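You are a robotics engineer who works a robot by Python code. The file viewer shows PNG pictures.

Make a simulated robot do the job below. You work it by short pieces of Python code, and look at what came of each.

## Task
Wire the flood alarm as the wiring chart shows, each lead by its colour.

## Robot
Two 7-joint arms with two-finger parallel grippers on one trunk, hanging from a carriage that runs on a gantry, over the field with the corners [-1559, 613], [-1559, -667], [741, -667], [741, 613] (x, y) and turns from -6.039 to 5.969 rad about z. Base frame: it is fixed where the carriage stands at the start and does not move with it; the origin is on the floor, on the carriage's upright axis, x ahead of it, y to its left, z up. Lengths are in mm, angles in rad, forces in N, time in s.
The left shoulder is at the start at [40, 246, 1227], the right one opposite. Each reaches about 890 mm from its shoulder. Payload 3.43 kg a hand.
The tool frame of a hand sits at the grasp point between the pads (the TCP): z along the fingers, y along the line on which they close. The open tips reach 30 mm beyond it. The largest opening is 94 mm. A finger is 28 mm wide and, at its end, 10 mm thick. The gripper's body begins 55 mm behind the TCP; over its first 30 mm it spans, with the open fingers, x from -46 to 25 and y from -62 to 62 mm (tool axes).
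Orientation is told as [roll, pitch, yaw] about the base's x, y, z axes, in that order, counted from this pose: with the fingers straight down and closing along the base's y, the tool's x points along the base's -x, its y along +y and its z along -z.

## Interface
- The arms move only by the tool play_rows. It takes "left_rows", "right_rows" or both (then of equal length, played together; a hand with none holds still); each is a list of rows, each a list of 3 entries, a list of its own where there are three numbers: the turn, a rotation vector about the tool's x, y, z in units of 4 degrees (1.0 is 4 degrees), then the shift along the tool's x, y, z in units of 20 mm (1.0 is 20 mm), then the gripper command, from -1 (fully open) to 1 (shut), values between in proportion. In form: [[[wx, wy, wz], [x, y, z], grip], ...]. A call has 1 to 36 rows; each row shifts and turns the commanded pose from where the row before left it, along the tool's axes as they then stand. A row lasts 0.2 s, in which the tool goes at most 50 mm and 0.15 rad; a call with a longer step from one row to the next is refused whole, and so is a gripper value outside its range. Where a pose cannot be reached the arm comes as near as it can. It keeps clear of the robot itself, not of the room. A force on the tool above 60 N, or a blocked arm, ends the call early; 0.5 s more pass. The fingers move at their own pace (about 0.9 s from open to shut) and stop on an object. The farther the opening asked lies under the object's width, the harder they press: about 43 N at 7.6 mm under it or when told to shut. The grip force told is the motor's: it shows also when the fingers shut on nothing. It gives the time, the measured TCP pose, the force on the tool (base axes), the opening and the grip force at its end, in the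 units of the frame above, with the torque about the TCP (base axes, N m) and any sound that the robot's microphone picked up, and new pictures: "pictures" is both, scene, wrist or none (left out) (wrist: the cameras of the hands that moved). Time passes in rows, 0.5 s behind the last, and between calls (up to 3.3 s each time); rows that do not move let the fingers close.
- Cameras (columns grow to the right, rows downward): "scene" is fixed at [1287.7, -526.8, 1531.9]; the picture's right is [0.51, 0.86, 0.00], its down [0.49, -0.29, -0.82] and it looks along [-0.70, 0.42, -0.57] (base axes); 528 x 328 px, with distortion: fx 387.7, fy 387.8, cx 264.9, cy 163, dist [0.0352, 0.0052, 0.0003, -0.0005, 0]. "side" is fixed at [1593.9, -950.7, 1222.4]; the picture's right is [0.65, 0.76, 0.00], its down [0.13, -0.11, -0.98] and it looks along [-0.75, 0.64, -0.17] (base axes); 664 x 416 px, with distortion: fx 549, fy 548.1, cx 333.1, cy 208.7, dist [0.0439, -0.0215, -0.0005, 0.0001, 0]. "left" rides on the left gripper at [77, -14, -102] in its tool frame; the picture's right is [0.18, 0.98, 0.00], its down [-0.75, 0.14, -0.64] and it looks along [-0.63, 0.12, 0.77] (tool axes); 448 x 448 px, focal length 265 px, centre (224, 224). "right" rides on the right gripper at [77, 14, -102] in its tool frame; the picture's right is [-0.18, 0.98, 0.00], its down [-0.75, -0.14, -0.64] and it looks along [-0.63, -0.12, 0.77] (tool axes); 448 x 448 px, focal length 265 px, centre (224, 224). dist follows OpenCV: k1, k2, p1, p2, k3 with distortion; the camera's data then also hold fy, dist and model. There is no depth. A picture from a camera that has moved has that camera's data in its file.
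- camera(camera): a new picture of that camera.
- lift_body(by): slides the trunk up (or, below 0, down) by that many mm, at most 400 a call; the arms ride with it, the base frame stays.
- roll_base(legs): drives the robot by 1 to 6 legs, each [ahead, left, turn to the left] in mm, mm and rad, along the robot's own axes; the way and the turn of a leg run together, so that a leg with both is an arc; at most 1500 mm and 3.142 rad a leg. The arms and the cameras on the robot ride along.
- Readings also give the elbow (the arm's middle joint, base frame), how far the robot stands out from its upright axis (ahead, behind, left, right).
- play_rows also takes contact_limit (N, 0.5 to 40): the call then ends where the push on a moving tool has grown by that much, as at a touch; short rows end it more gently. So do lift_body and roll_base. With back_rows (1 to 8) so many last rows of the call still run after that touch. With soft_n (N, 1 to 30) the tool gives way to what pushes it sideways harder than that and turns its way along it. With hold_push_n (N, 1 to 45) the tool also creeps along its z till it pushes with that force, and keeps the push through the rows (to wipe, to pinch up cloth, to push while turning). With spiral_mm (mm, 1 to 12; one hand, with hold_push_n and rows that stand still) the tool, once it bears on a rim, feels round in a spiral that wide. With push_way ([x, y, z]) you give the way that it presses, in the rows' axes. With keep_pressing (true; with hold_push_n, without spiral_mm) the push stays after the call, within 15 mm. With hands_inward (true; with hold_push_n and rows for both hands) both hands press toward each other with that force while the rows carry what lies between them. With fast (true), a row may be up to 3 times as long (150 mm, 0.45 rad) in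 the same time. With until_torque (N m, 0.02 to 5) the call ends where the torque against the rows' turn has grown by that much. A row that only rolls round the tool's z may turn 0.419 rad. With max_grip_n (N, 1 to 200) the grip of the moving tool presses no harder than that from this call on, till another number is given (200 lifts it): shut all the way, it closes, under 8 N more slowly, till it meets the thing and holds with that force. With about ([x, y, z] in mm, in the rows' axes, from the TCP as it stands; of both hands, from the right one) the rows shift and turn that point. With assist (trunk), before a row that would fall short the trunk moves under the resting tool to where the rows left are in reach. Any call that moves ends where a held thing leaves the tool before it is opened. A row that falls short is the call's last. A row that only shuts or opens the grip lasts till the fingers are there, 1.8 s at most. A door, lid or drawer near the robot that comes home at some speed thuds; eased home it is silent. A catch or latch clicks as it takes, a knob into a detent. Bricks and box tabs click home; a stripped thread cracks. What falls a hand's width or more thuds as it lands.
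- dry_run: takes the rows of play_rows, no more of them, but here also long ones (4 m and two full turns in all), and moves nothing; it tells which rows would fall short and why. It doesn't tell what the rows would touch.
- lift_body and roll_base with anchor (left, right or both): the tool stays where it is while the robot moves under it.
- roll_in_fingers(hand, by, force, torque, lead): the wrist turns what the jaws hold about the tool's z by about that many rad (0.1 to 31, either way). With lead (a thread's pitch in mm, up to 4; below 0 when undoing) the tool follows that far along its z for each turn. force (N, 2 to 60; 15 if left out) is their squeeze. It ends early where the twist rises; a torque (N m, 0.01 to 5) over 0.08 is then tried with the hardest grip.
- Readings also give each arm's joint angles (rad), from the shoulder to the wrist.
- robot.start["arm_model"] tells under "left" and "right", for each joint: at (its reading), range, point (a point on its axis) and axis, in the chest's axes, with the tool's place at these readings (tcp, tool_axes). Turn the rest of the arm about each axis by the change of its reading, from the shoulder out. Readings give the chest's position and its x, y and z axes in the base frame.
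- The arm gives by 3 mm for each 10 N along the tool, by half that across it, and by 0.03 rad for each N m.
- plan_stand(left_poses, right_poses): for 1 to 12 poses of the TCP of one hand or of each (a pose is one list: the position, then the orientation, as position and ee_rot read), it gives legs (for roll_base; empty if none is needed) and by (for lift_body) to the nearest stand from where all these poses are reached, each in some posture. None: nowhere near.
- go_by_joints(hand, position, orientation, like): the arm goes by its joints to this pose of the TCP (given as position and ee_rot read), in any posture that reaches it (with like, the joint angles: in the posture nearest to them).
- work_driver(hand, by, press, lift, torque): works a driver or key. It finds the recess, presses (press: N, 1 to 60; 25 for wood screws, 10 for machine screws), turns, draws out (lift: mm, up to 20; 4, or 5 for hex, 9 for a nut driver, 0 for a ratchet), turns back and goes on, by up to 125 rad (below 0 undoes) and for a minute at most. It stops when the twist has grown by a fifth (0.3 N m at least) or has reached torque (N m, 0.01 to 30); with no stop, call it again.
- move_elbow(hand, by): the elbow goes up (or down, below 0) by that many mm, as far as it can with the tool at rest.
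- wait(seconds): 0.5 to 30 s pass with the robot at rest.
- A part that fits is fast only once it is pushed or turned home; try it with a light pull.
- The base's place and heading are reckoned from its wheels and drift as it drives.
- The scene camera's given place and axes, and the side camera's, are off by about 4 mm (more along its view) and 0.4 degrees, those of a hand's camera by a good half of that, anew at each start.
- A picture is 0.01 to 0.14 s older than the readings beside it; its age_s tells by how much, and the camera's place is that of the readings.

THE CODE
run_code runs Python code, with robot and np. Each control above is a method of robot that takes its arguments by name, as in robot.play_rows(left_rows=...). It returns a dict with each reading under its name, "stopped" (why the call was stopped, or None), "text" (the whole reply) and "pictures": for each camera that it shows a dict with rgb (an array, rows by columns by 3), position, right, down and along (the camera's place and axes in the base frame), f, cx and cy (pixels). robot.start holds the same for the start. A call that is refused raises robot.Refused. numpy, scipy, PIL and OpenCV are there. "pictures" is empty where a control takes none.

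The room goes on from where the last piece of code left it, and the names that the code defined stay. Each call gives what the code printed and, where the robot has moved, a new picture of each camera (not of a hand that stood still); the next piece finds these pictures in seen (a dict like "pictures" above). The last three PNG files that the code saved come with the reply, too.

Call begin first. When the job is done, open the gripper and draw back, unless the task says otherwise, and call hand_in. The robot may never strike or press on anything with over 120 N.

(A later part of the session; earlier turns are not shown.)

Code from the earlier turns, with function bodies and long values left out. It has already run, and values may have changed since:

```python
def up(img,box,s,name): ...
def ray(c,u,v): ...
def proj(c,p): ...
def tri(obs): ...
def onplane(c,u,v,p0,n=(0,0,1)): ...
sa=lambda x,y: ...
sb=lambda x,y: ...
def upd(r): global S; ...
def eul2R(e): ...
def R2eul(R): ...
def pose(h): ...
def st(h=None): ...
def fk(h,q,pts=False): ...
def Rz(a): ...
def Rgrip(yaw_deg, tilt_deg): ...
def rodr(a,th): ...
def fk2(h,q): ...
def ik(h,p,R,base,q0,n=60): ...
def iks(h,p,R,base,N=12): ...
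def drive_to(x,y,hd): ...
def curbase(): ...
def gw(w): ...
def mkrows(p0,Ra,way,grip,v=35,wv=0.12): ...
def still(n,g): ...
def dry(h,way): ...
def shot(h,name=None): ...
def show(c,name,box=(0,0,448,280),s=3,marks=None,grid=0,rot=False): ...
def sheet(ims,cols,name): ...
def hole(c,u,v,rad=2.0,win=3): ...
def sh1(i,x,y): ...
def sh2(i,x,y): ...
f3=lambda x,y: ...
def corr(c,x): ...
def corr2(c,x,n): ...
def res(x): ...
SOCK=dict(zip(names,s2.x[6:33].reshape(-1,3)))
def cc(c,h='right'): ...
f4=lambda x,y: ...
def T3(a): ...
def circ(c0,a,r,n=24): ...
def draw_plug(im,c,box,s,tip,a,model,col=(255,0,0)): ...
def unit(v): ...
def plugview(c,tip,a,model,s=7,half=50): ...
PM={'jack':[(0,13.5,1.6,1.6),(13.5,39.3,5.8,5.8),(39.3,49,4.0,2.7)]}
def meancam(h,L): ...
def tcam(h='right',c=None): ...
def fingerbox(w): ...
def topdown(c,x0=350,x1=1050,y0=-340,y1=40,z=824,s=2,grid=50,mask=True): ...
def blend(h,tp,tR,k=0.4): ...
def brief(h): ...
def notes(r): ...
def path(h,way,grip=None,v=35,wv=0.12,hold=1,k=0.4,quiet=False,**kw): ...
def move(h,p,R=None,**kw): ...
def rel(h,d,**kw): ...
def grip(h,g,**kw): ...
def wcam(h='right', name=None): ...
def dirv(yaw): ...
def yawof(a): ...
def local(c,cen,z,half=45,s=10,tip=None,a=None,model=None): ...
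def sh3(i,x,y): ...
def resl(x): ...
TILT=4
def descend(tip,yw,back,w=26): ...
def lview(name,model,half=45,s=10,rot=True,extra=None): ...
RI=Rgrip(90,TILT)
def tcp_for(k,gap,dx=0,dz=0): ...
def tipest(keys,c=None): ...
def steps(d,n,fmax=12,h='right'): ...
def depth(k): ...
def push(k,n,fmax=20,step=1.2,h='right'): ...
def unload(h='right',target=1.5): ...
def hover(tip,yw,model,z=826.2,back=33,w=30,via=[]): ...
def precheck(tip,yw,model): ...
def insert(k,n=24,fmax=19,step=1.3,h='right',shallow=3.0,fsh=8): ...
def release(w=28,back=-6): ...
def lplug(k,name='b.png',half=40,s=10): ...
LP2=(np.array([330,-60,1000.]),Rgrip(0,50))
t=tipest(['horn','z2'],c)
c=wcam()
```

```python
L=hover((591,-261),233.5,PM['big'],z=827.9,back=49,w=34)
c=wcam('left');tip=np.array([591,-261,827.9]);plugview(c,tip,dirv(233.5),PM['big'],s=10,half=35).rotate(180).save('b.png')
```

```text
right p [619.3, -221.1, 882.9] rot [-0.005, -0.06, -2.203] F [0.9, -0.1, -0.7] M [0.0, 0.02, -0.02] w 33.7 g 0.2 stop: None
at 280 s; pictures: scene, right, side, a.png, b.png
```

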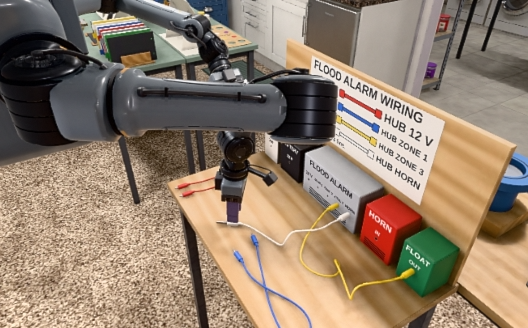

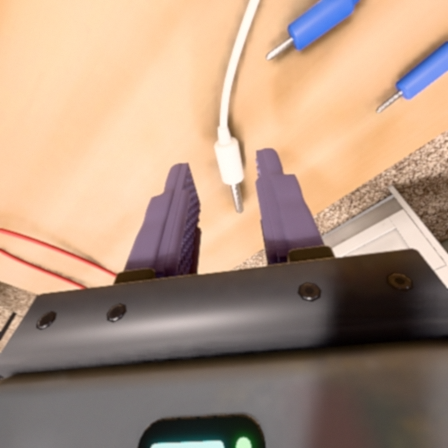

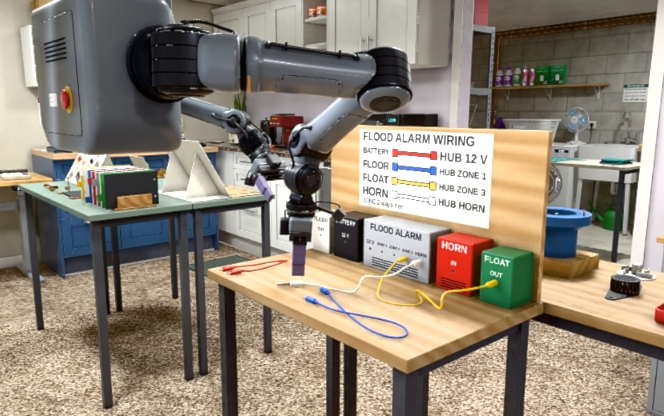

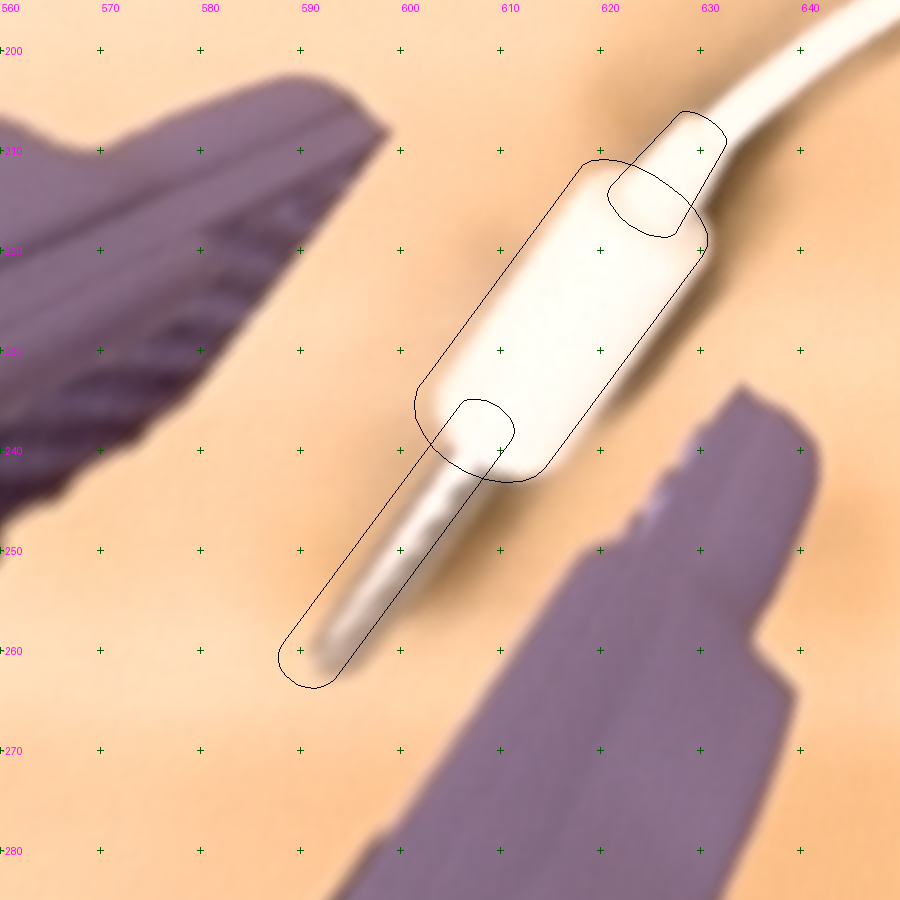

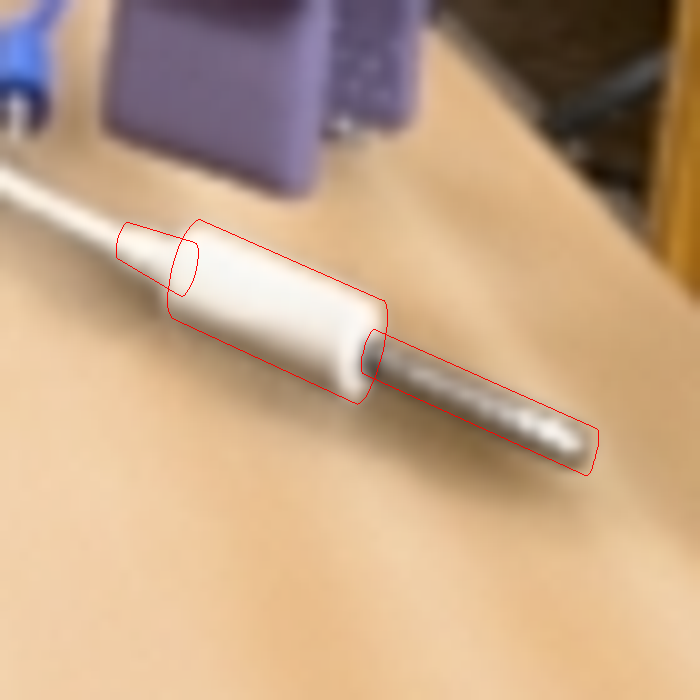

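```python
PM['big']=[(0,28.3,3.15,3.15),(28.3,54.5,7.3,7.3),(54.5,64.5,4.0,2.8)]
tip=np.array([593.0,-260.7,827.7]);yw=235.
r=descend(tip,yw,28.3+19.5,w=29)
c,L=precheck(tip,yw,PM['big'])
```

```text
right p [620.4, -221.5, 852.4] rot [0.003, -0.065, -2.183] F [-0.7, 0.3, 0.4] M [-0.01, -0.01, -0.04] w 28.9 g 0.1 stop: None
[ 620.89 -221.08  852.35] tip in tool [-46.75  -0.14  27.75] axis [-1.    0.    0.06]
at 282 s; pictures: scene, right, side, a.png
```

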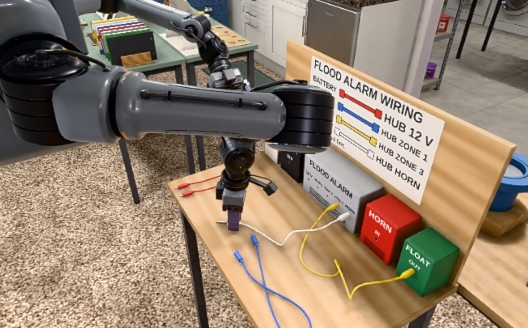

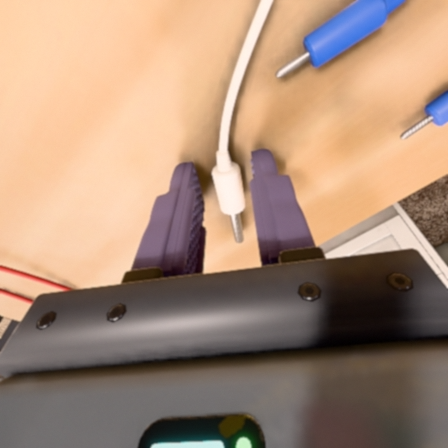

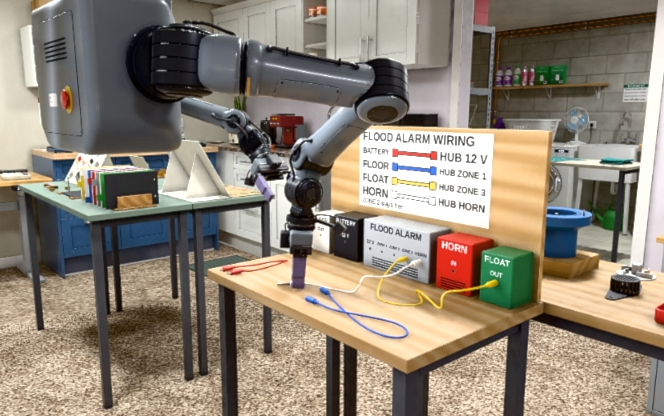

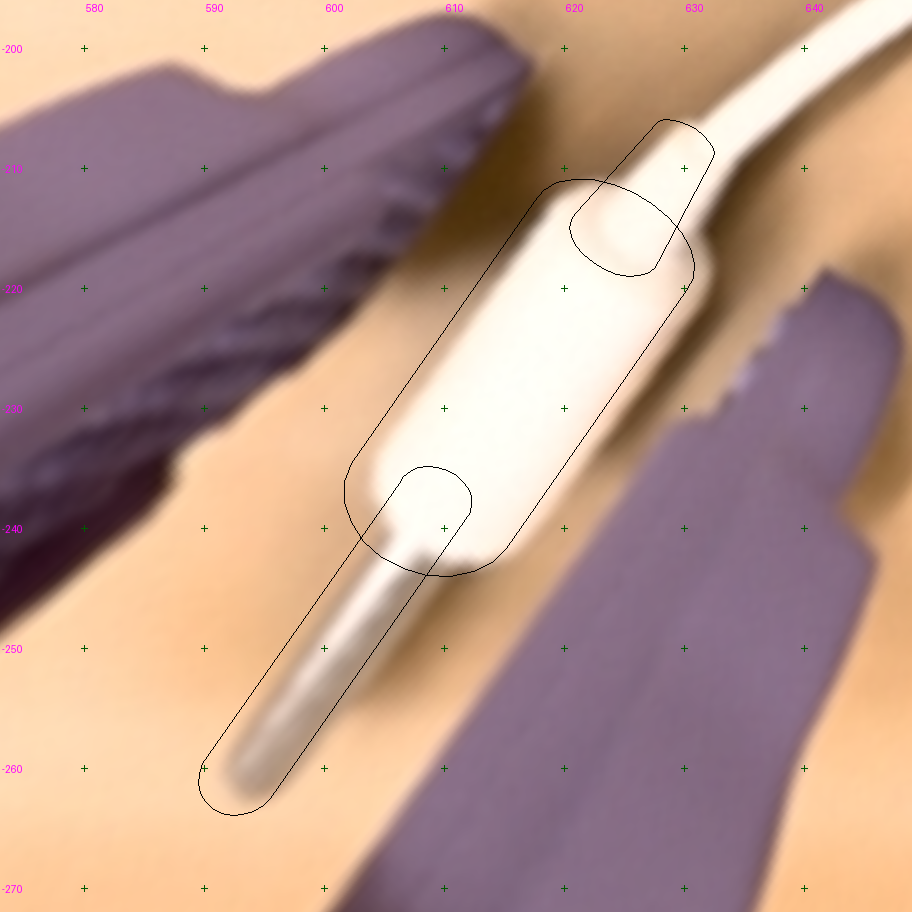

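```python
d=-dirv(yw)*1.2+np.array([0.7,-0.5,0]);rel('right',d,v=2,quiet=True)
TIP=np.array([-47.2,0,27.9])
r=grip('right',1.0)
r=rel('right',[3,3,40],v=10,quiet=True)
way=[([655,-195,940],Rgrip(205,TILT)),([760,-165,950],Rgrip(145,TILT)),([855,-100,945],Rgrip(98,TILT)),(tcp_for('horn',16,0,35),RI),(tcp_for('horn',8),RI)]
r=path('right',way,v=14,wv=0.08,hold=2)
r=path('left',[([480,-75,970],Rgrip(5,52)),([725,-75,945],Rgrip(10,48))],quiet=True)
c,_=lview('b.png',PM['big'],extra=SOCK['horn'],half=55,s=8)
c=wcam();show(c,'a.png',(20,120,448,280),3,marks=proj(c,np.array(list(SOCK.values()))),grid=20);print(c['tcp']+c['R']@TIP-SOCK['horn'])
```

```text
right p [622.5, -219.7, 851.6] rot [0.003, -0.065, -2.183] F [-0.2, 0.1, 0.5] M [-0.02, -0.01, -0.01] w 13.0 g 42.7 stop: None
off by [ 1.29 -2.47 -2.14]
right p [875.5, -41.1, 891.9] rot [0.005, -0.073, 1.573] F [0.2, -0.2, -0.2] M [-0.02, 0.0, 0.0] w 13.0 g 43.3 stop: None
[ 0.76 -9.1  -0.94]
at 297 s; pictures: scene, right, left, side, b.png, a.png
```

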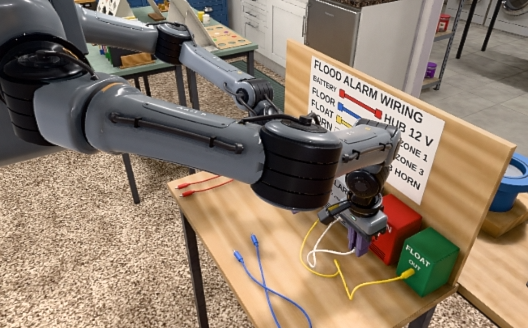

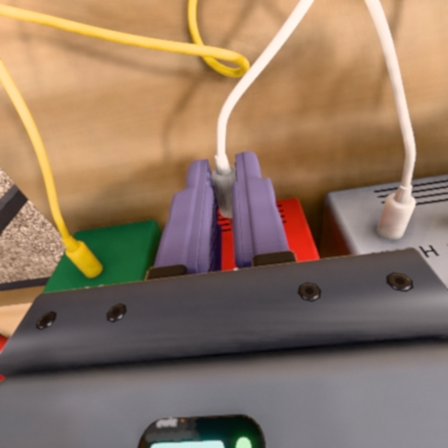

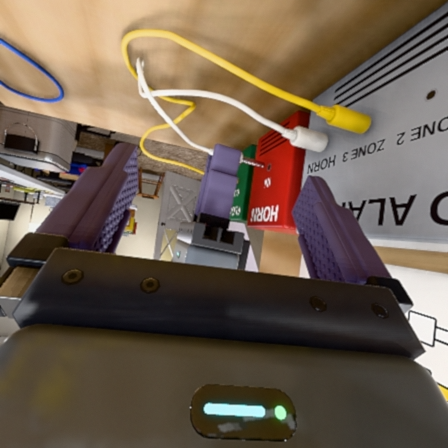

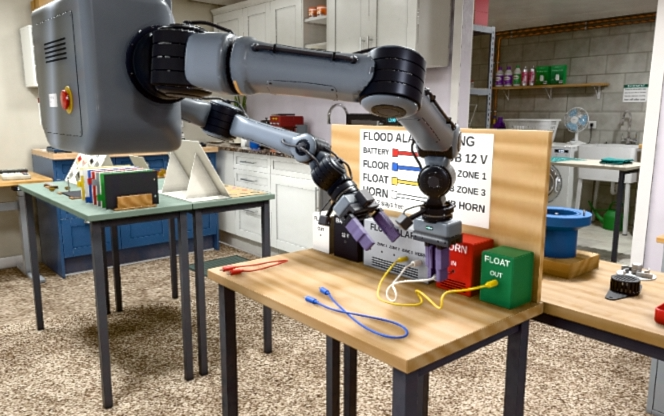

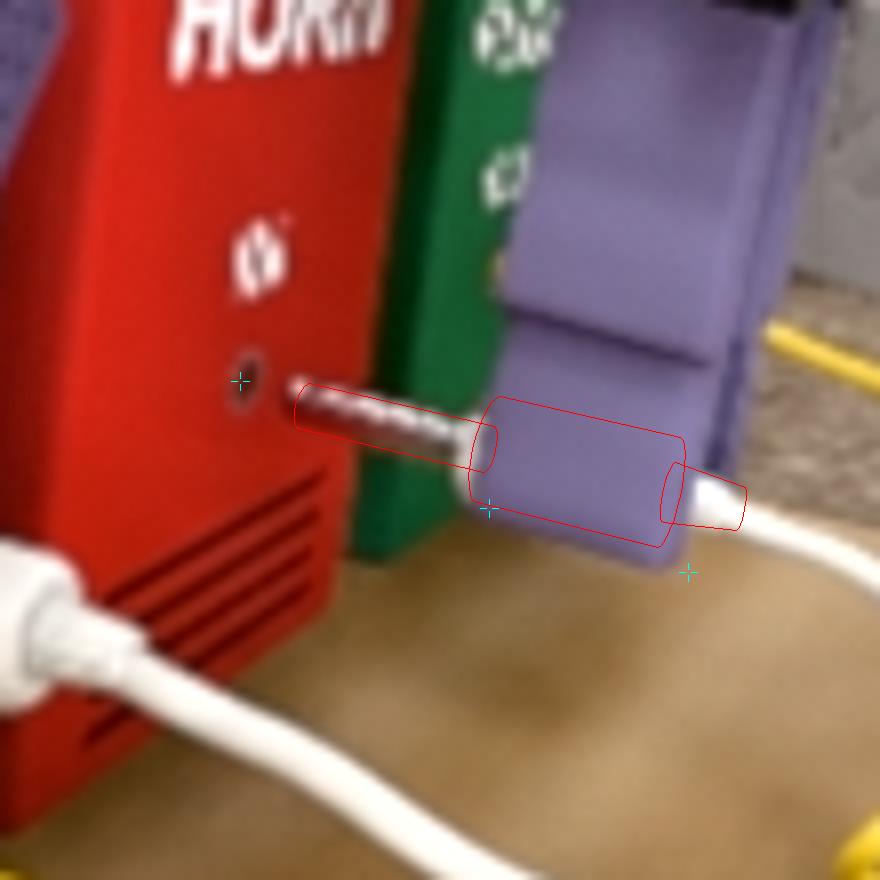

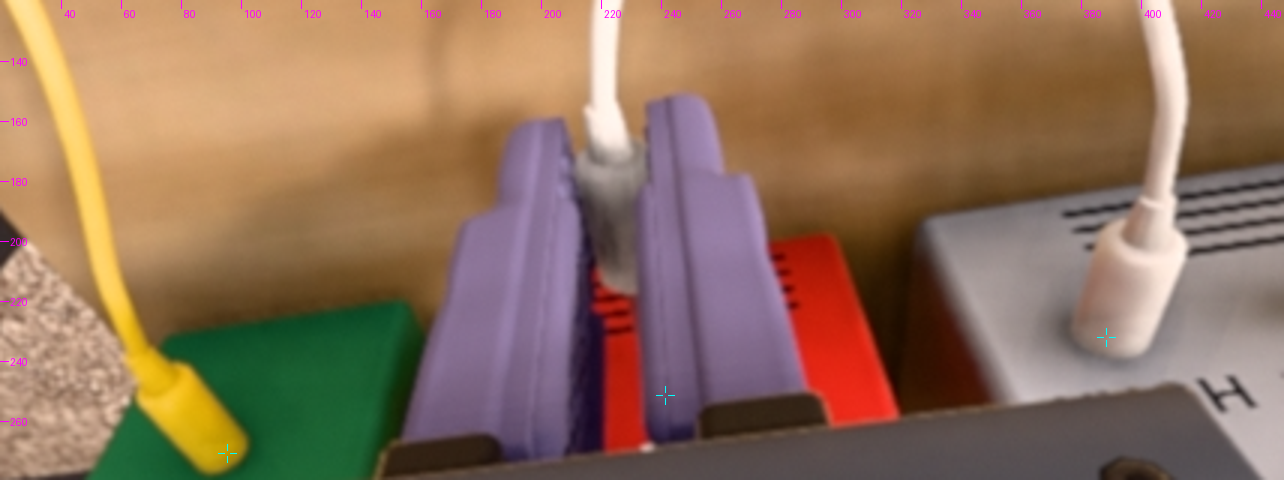

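```python
r=rel('right',[-0.3,4.5,0.6],v=2,hold=2)
c,_=lview('a.png',PM['big'],extra=SOCK['horn'],half=55,s=8)
c=wcam();print(c['tcp']+c['R']@TIP-SOCK['horn'])
snap=insert('horn',n=36,step=1.5,fmax=20)
c,_=lview('b.png',PM['big'],extra=SOCK['horn'],half=55,s=8)
```

```text
right p [874.7, -35.3, 893.2] rot [0.005, -0.073, 1.573] F [-0.4, -0.5, 0.2] M [-0.02, 0.0, 0.02] w 13.0 g 42.8 stop: None
[-0.09 -4.63 -0.57]
0 [875.4, -32.8, 893.3] depth -2.1 [-0.4 -0.4 -0.4] [0.0, 0.04, -0.01] 13.0
1 [873.9, -31.6, 893.3] depth -0.9 [ 0.1  0.3 -0.1] [0.05, -0.02, 0.0] 13.0
2 [874.1, -31.2, 893.4] depth -0.5 [ 0.3 -1.8 -0.1] [-0.01, 0.04, 0.03] 13.0
3 [874.0, -28.9, 894.4] depth 1.9 [-1.2  0.5  0.4] [0.0, 0.02, 0.05] 13.0
4 [875.7, -27.7, 893.0] depth 3.1 [-0.3 -0.5 -0.2] [0.01, -0.01, -0.02] 13.0
5 [874.4, -26.5, 895.2] depth 4.2 [-0.9 -1.1  0.5] [0.02, 0.05, 0.04] 13.0
6 [873.9, -25.0, 893.9] depth 5.7 [-0.8  0.4  0.9] [0.0, -0.01, 0.05] 13.0
7 [874.3, -23.6, 894.5] depth 7.1 [-1.5 -1.3  0.5] [0.0, 0.04, 0.06] 13.0
8 [874.4, -21.8, 895.0] depth 8.9 [-1.7 -3.4  1.9] [-0.04, -0.01, 0.07] 13.0
9 [874.7, -20.8, 894.1] depth 9.9 [-1.1 -3.4  2.2] [-0.02, 0.06, 0.08] 13.0
10 [875.2, -20.2, 894.7] depth 10.5 [-1.3 -3.   1.1] [-0.04, 0.06, 0.06] 13.0
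11 [874.2, -18.1, 895.2] depth 12.6 [-2.2 -2.6  0.7] [-0.03, 0.05, 0.1] 13.0
12 [873.6, -17.2, 893.9] depth 13.5 [-1.2 -4.3  1.4] [-0.06, 0.01, 0.09] 13.0
13 [874.5, -16.0, 895.2] depth 14.6 [ 0.1 -7.3  2.1] [-0.04, 0.0, 0.02] 13.0
14 [874.5, -15.6, 895.2] depth 15.0 [-0.5 -8.3  4. ] [-0.07, 0.03, 0.05] 13.0
15 [874.9, -14.3, 894.8] depth 16.2 [-2.  -9.1  1.9] [-0.13, 0.06, 0.1] 13.0
16 [875.2, -13.8, 895.2] depth 16.6 [ -1.3 -10.7   1.8] [-0.17, 0.04, 0.09] 13.0
17 [875.1, -13.4, 895.3] depth 16.9 [ -1.4 -12.    2.9] [-0.16, 0.05, 0.03] 13.0
18 [874.9, -10.5, 894.2] depth 19.9 [-0.1 -8.9  1. ] [-0.18, 0.02, 0.04] 13.0
19 [873.5, -9.9, 894.9] depth 20.5 [ 0.  -8.9  2.1] [-0.16, 0.03, 0.0] 13.0
20 [874.3, -7.9, 894.6] depth 22.5 [ 0.1 -8.9  0.7] [-0.15, 0.0, -0.01] 13.0
21 [873.4, -7.3, 895.7] depth 23.0 [-0.5 -9.8 -0.1] [-0.2, -0.04, 0.04] 13.0
22 [873.4, -5.4, 893.5] depth 25.0 [ 0.5 -9.   1.7] [-0.17, 0.0, 0.01] 13.0
  >> heard: snap
23 [872.6, -4.3, 895.8] depth 26.0 [-0.6 -9.3  0.5] [-0.2, -0.02, 0.04] 13.0
24 [872.6, -4.0, 895.9] depth 26.3 [ -1.1 -10.1   0.3] [-0.26, 0.03, 0.01] 13.0
25 [872.7, -3.9, 895.9] depth 26.4 [ -1.8 -14.1   3.2] [-0.25, 0.03, 0.08] 13.0
26 [872.8, -3.8, 896.0] depth 26.3 [ -2.8 -17.8   3.8] [-0.31, 0.04, 0.12] 13.0
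27 [873.8, -4.2, 895.4] depth 25.9 [ -1.6 -22.7   6.1] [-0.27, 0.05, 0.07] 13.0
at 324 s; pictures: scene, right, side, a.png, b.png
```

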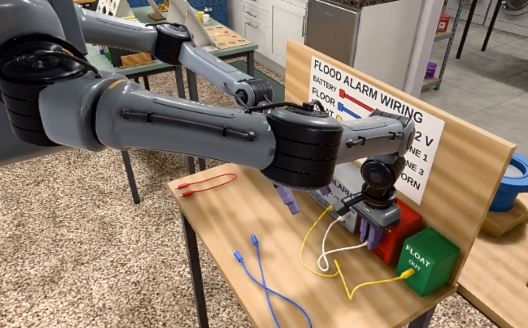

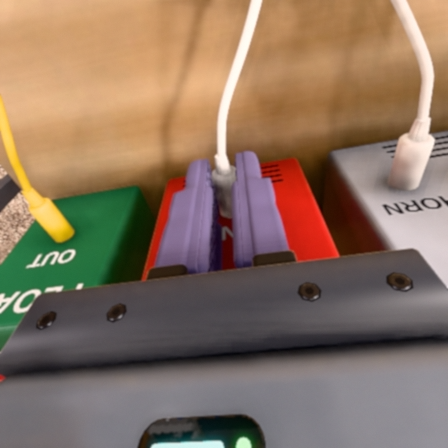

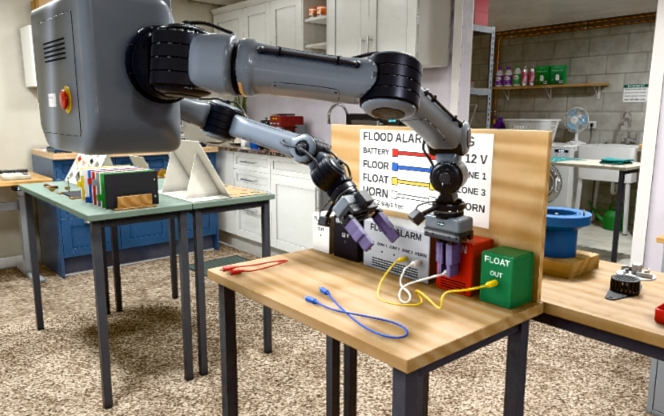

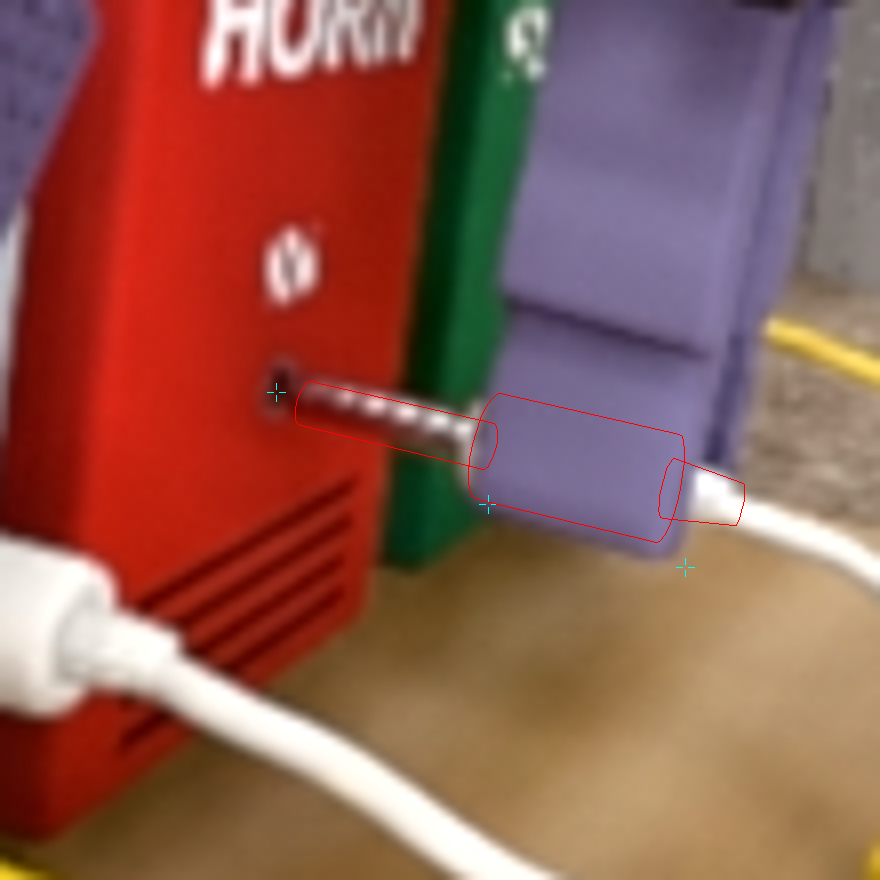

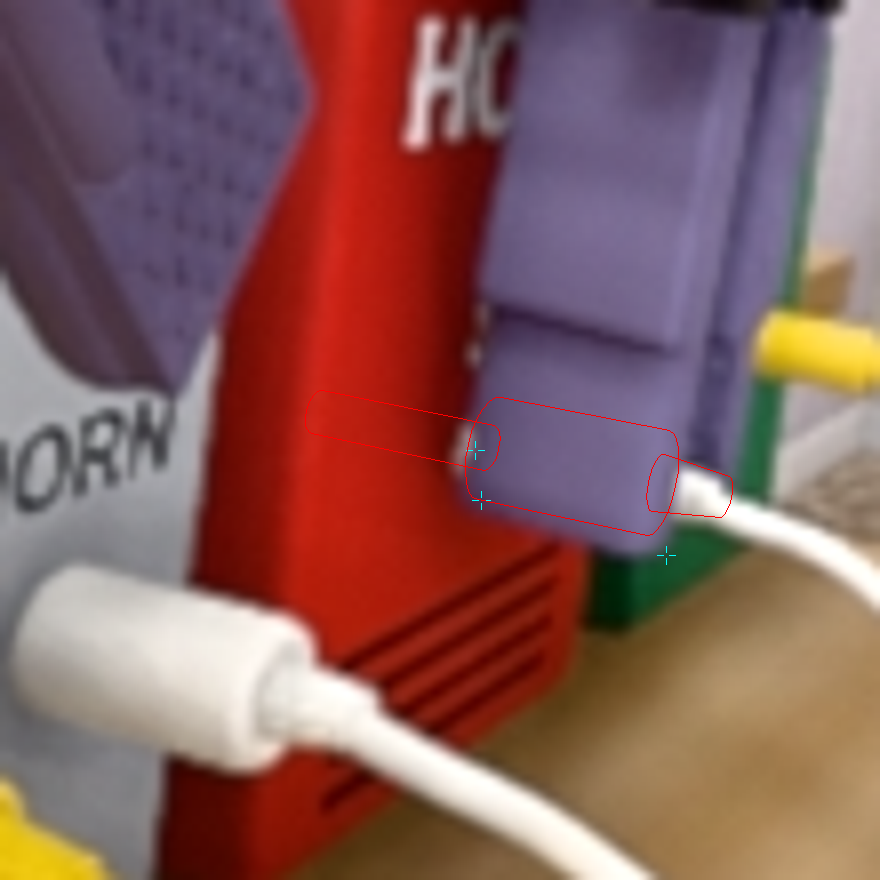

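```python
release()
path('left',[([480,-75,975],Rgrip(5,52)),LP2],quiet=True)
def topcheck(ks,x):
    w=[(np.array([x,5,975.]),Rgrip(180,0))];d=dry('right',w)
    if 'every row' not in d: print(d)
    path('right',w,grip=gw(70),v=25,contact_limit=8,quiet=True);c=wcam();out=[]
    for k in ks:
        m=proj(c,SOCK[k]+[0,-12,0]).round().astype(int)
        out.append(show(c,None,(m[0]-32,m[1]-28,m[0]+32,m[1]+28),7,marks=proj(c,SOCK[k])))
    return out
path('right',[([860,-30,975],Rgrip(130,0))],quiet=True)
ims=topcheck(['horn'],830)+topcheck(['hh','z3'],725)
sheet(ims,3,'a.png')
```

```text
  unload [873.7, -4.3, 895.4] [0.0, -11.7, -0.6]
  unload [873.6, -4.4, 895.3] [0.0, -6.9, -2.4]
  unload [873.5, -4.5, 895.2] [1.2, -1.8, -5.7]
right p [873.7, -4.5, 895.2] rot [0.003, -0.055, 1.565] F [-0.2, -0.1, 0.1] M [0.01, 0.0, -0.04] w 27.9 g 0.0 stop: None
right p [872.7, -9.3, 938.8] rot [0.0, -0.072, 1.565] F [0.4, -0.1, -0.4] M [-0.01, 0.0, -0.01] w 27.9 g 0.1 stop: None
at 342 s; pictures: scene, right, left, side, a.png
```

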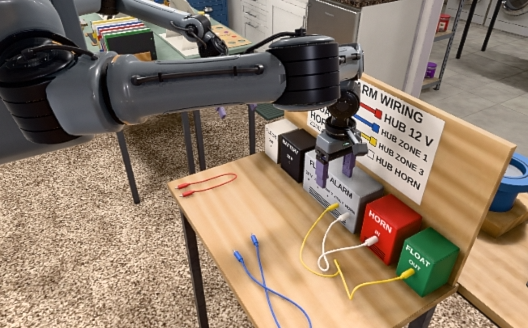

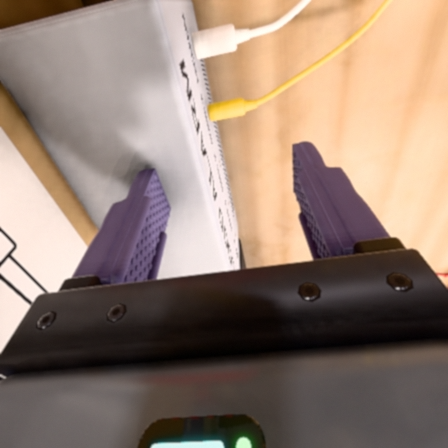

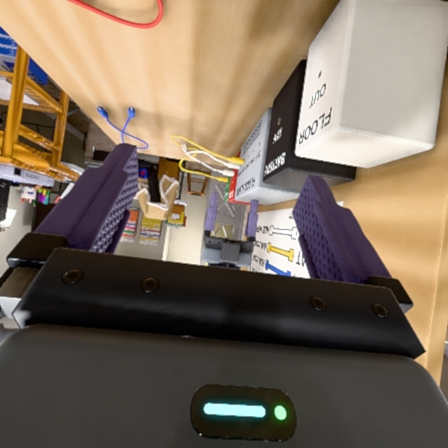

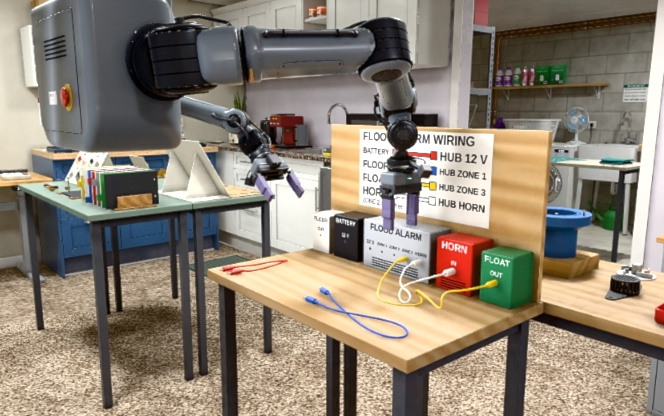

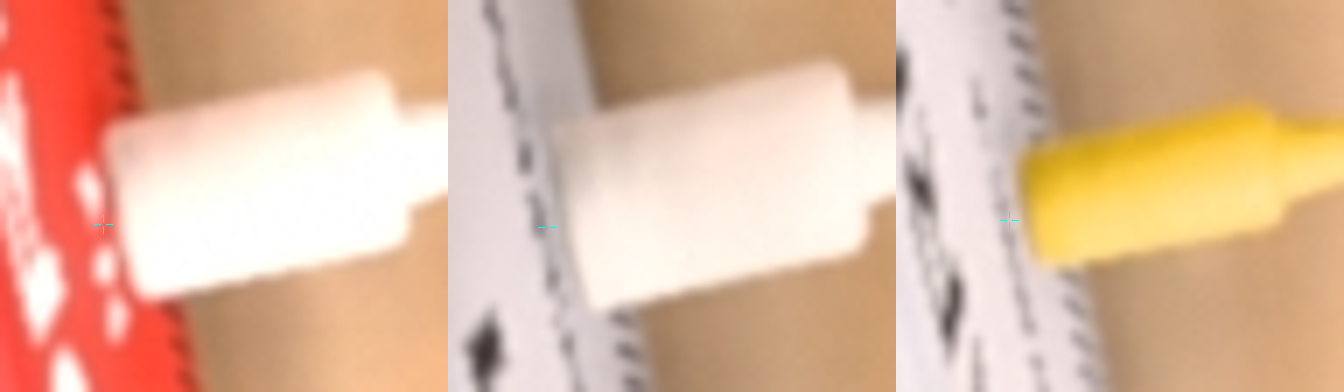

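```python
def topcheck(ks,x,z=968,s=8):
    R=Rgrip(200,0);off=R@tcam()['position'];w=[(np.array([x,15.0-off[1],z]),R)];d=dry('right',w)
    if 'every row' not in d: print(d)
    path('right',w,grip=gw(70),v=25,contact_limit=8,quiet=True);c=wcam();out=[];print(c['position'])
    for k in ks:
        m=proj(c,SOCK[k]+[0,-8,0]).round().astype(int)
        out.append(show(c,None,(m[0]-28,m[1]-26,m[0]+28,m[1]+26),s))
    return out
ims=topcheck(['z3','hh'],720)+topcheck(['horn'],835)+topcheck(['float'],940)
sheet(ims,2,'a.png')
```

```text
>> stopped in row 3 (right hand): the force on the tool changed by as much as was asked; the commanded pose now lies on the row's line, as far along as the tool got
[ 796.04    2.25 1072.18]
  >> stopped in row 1 (right hand): the force on the tool changed by as much as was asked; the commanded pose now lies on the row's line, as far along as the tool got
[ 800.34    2.87 1071.63]
  >> stopped in row 1 (right hand): the force on the tool changed by as much as was asked; the commanded pose now lies on the row's line, as far along as the tool got
[ 804.47    3.37 1071.76]
at 346 s; pictures: scene, right, side, a.png
```

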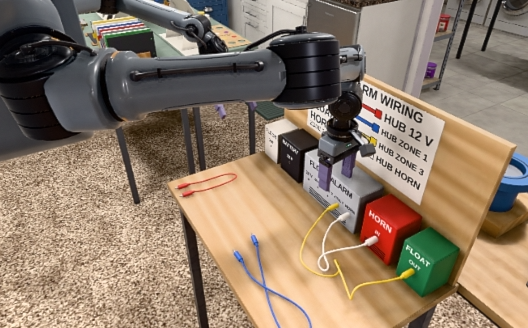

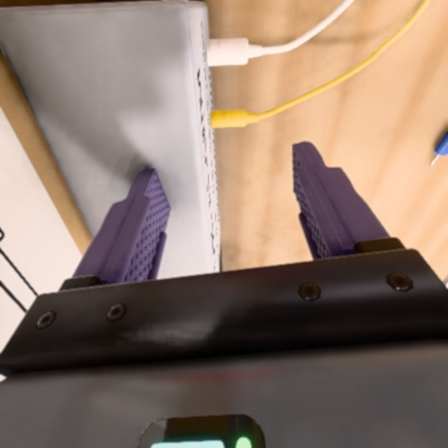

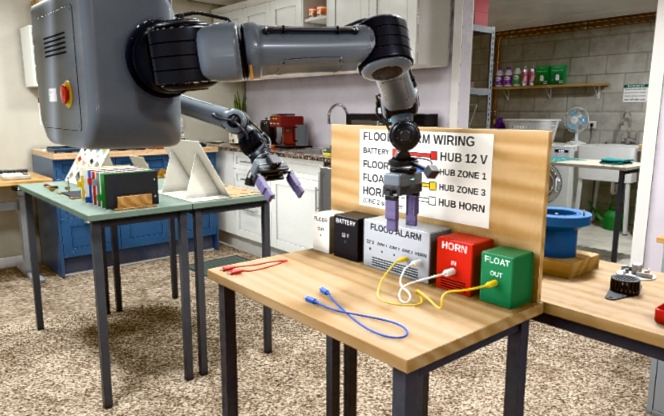

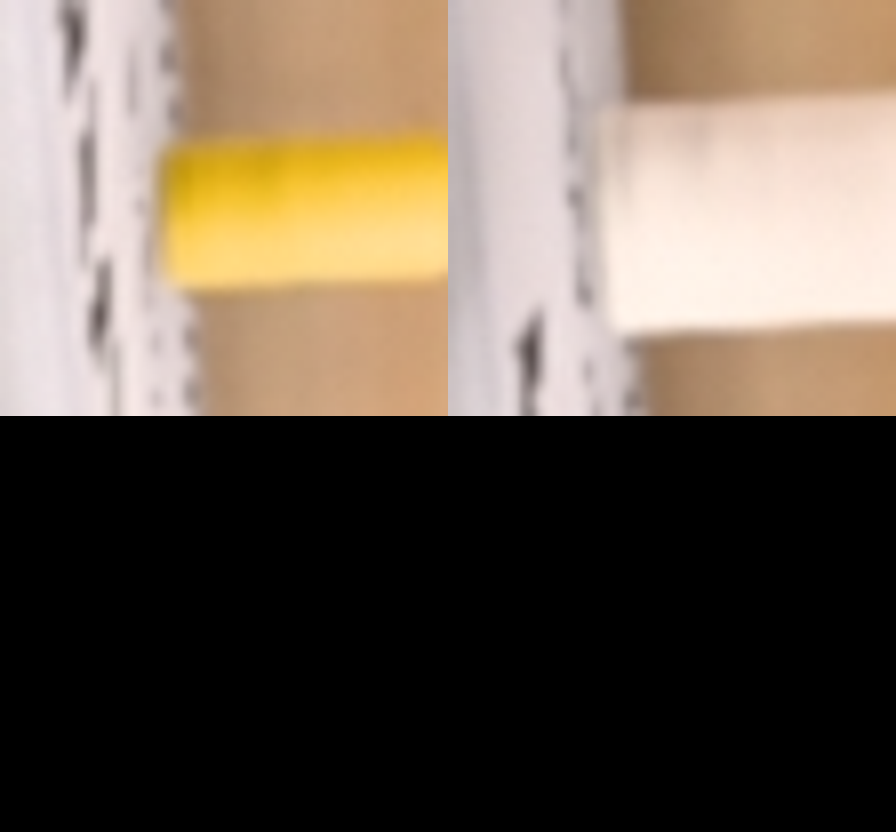

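```python
brief('right')
print(tri([sa(529,421),sb(589,389)]),tri([sa(722,553),sb(833,446)]))
r=rel('right',[0,-4,14],v=5,hold=3)
```

```text
right p [730.9, 5.2, 973.6] rot [-0.007, 0.002, -2.991] F [1.4, 0.2, -0.1] M [0.03, -0.01, -0.02] w 70.6 g 0.0 stop: None
(array([595.77,  10.67, 953.53]), array([1.06, 1.06])) (array([788.42,  42.52, 940.41]), array([1.28, 1.28]))
right p [730.1, 1.3, 988.4] rot [-0.006, 0.002, -2.99] F [0.5, 0.0, 0.4] M [0.02, -0.01, 0.02] w 70.6 g 0.1 stop: None
at 347 s; pictures: scene, right, side
```

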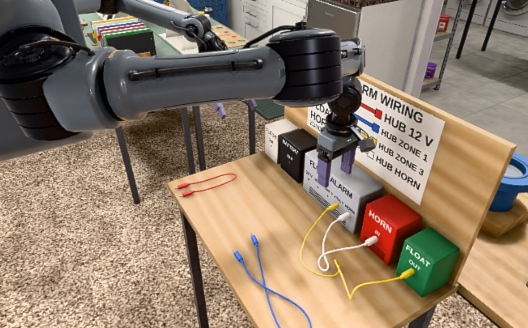

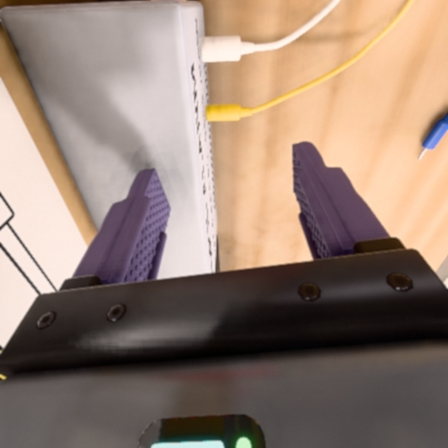

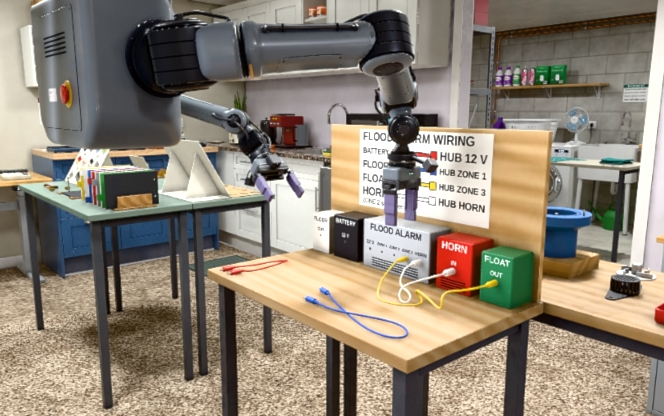

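```python
ims=topcheck(['z3','hh'],720,z=990)+topcheck(['horn'],835,z=990)+topcheck(['float'],940,z=990)
sheet(ims,2,'a.png')
```

```text
[ 793.32   15.75 1087.73]
[ 907.33   14.15 1087.19]
[1012.84   15.46 1086.91]
at 358 s; pictures: scene, right, left, side, a.png
```

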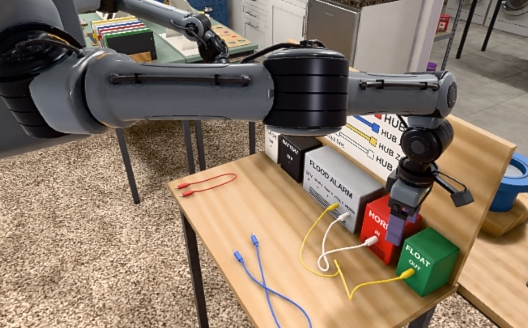

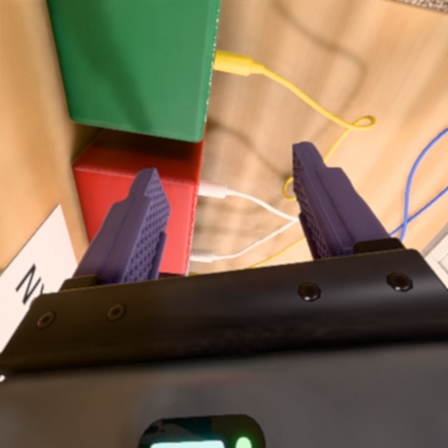

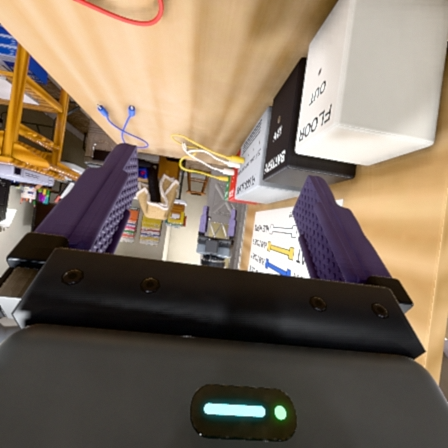

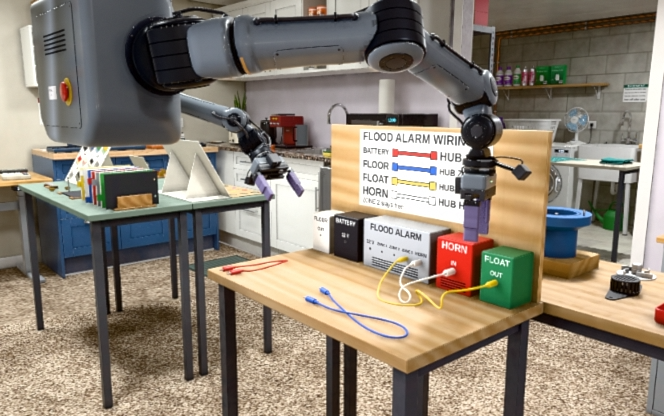

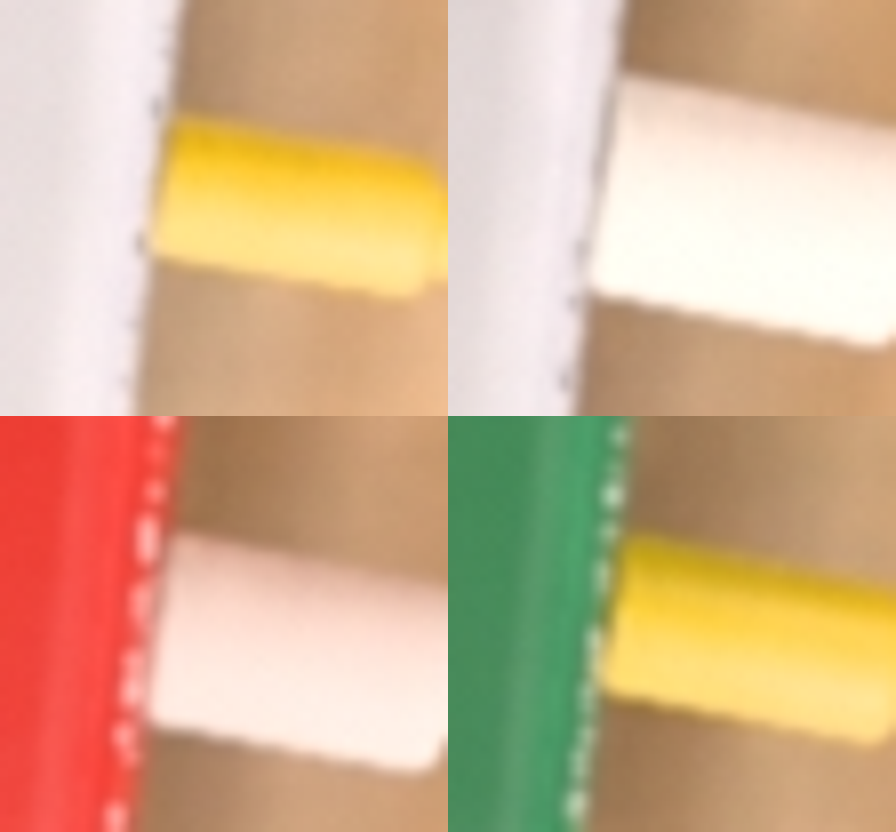

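```python
path('right',[([920,-90,995],Rgrip(170,0)),([800,-150,985],Rgrip(110,10))],grip=-1,quiet=True)
r=upd(robot.roll_base(legs=[[0,205,0]]));notes(r);st()
CMD={h:pose(h) for h in('left','right')}
ims=[];E=[]
for n,p,y,t,ks in [('x1',[640,-50,920],90,20,['z2','z1','12v']),('x2',[550,-60,915],90,20,['batt','z2']),('x3',[500,-50,915],90,15,['batt','z1']),('x4',[430,-50,915],90,15,['floor','12v'])]:
    move('right',p,Rgrip(y,t),quiet=True);c=wcam('right',n);ims.append(show(c,None,(0,140,448,270),3,marks=proj(c,np.array(list(SOCK.values())))))
sheet(ims,1,'a.png')
```

```text
left p [127.7, -58.7, 999.8] rot [0.01, -0.876, -0.011] F [0.2, 0.4, -0.1] M [-0.01, -0.03, -0.02] w 94.1 g 0.1 q [1.435, 0.925, -1.763, 1.676, -0.644, 0.513, 0.869] el [-221.1, -302.1, 1266.9]
right p [597.9, -150.2, 986.0] rot [0.001, -0.172, 1.919] F [0.4, 0.2, -0.2] M [-0.01, -0.02, 0.0] w 94.1 g 0.1 q [1.644, 1.189, -1.857, 2.114, -1.22, -0.178, 2.117] el [825.6, -373.0, 1307.3]
t 364.1 stopped None base [279.6, -568.3, 1.572] chest [277.0, -568.4, 1306.3]
at 369 s; pictures: scene, right, left, side, a.png
```

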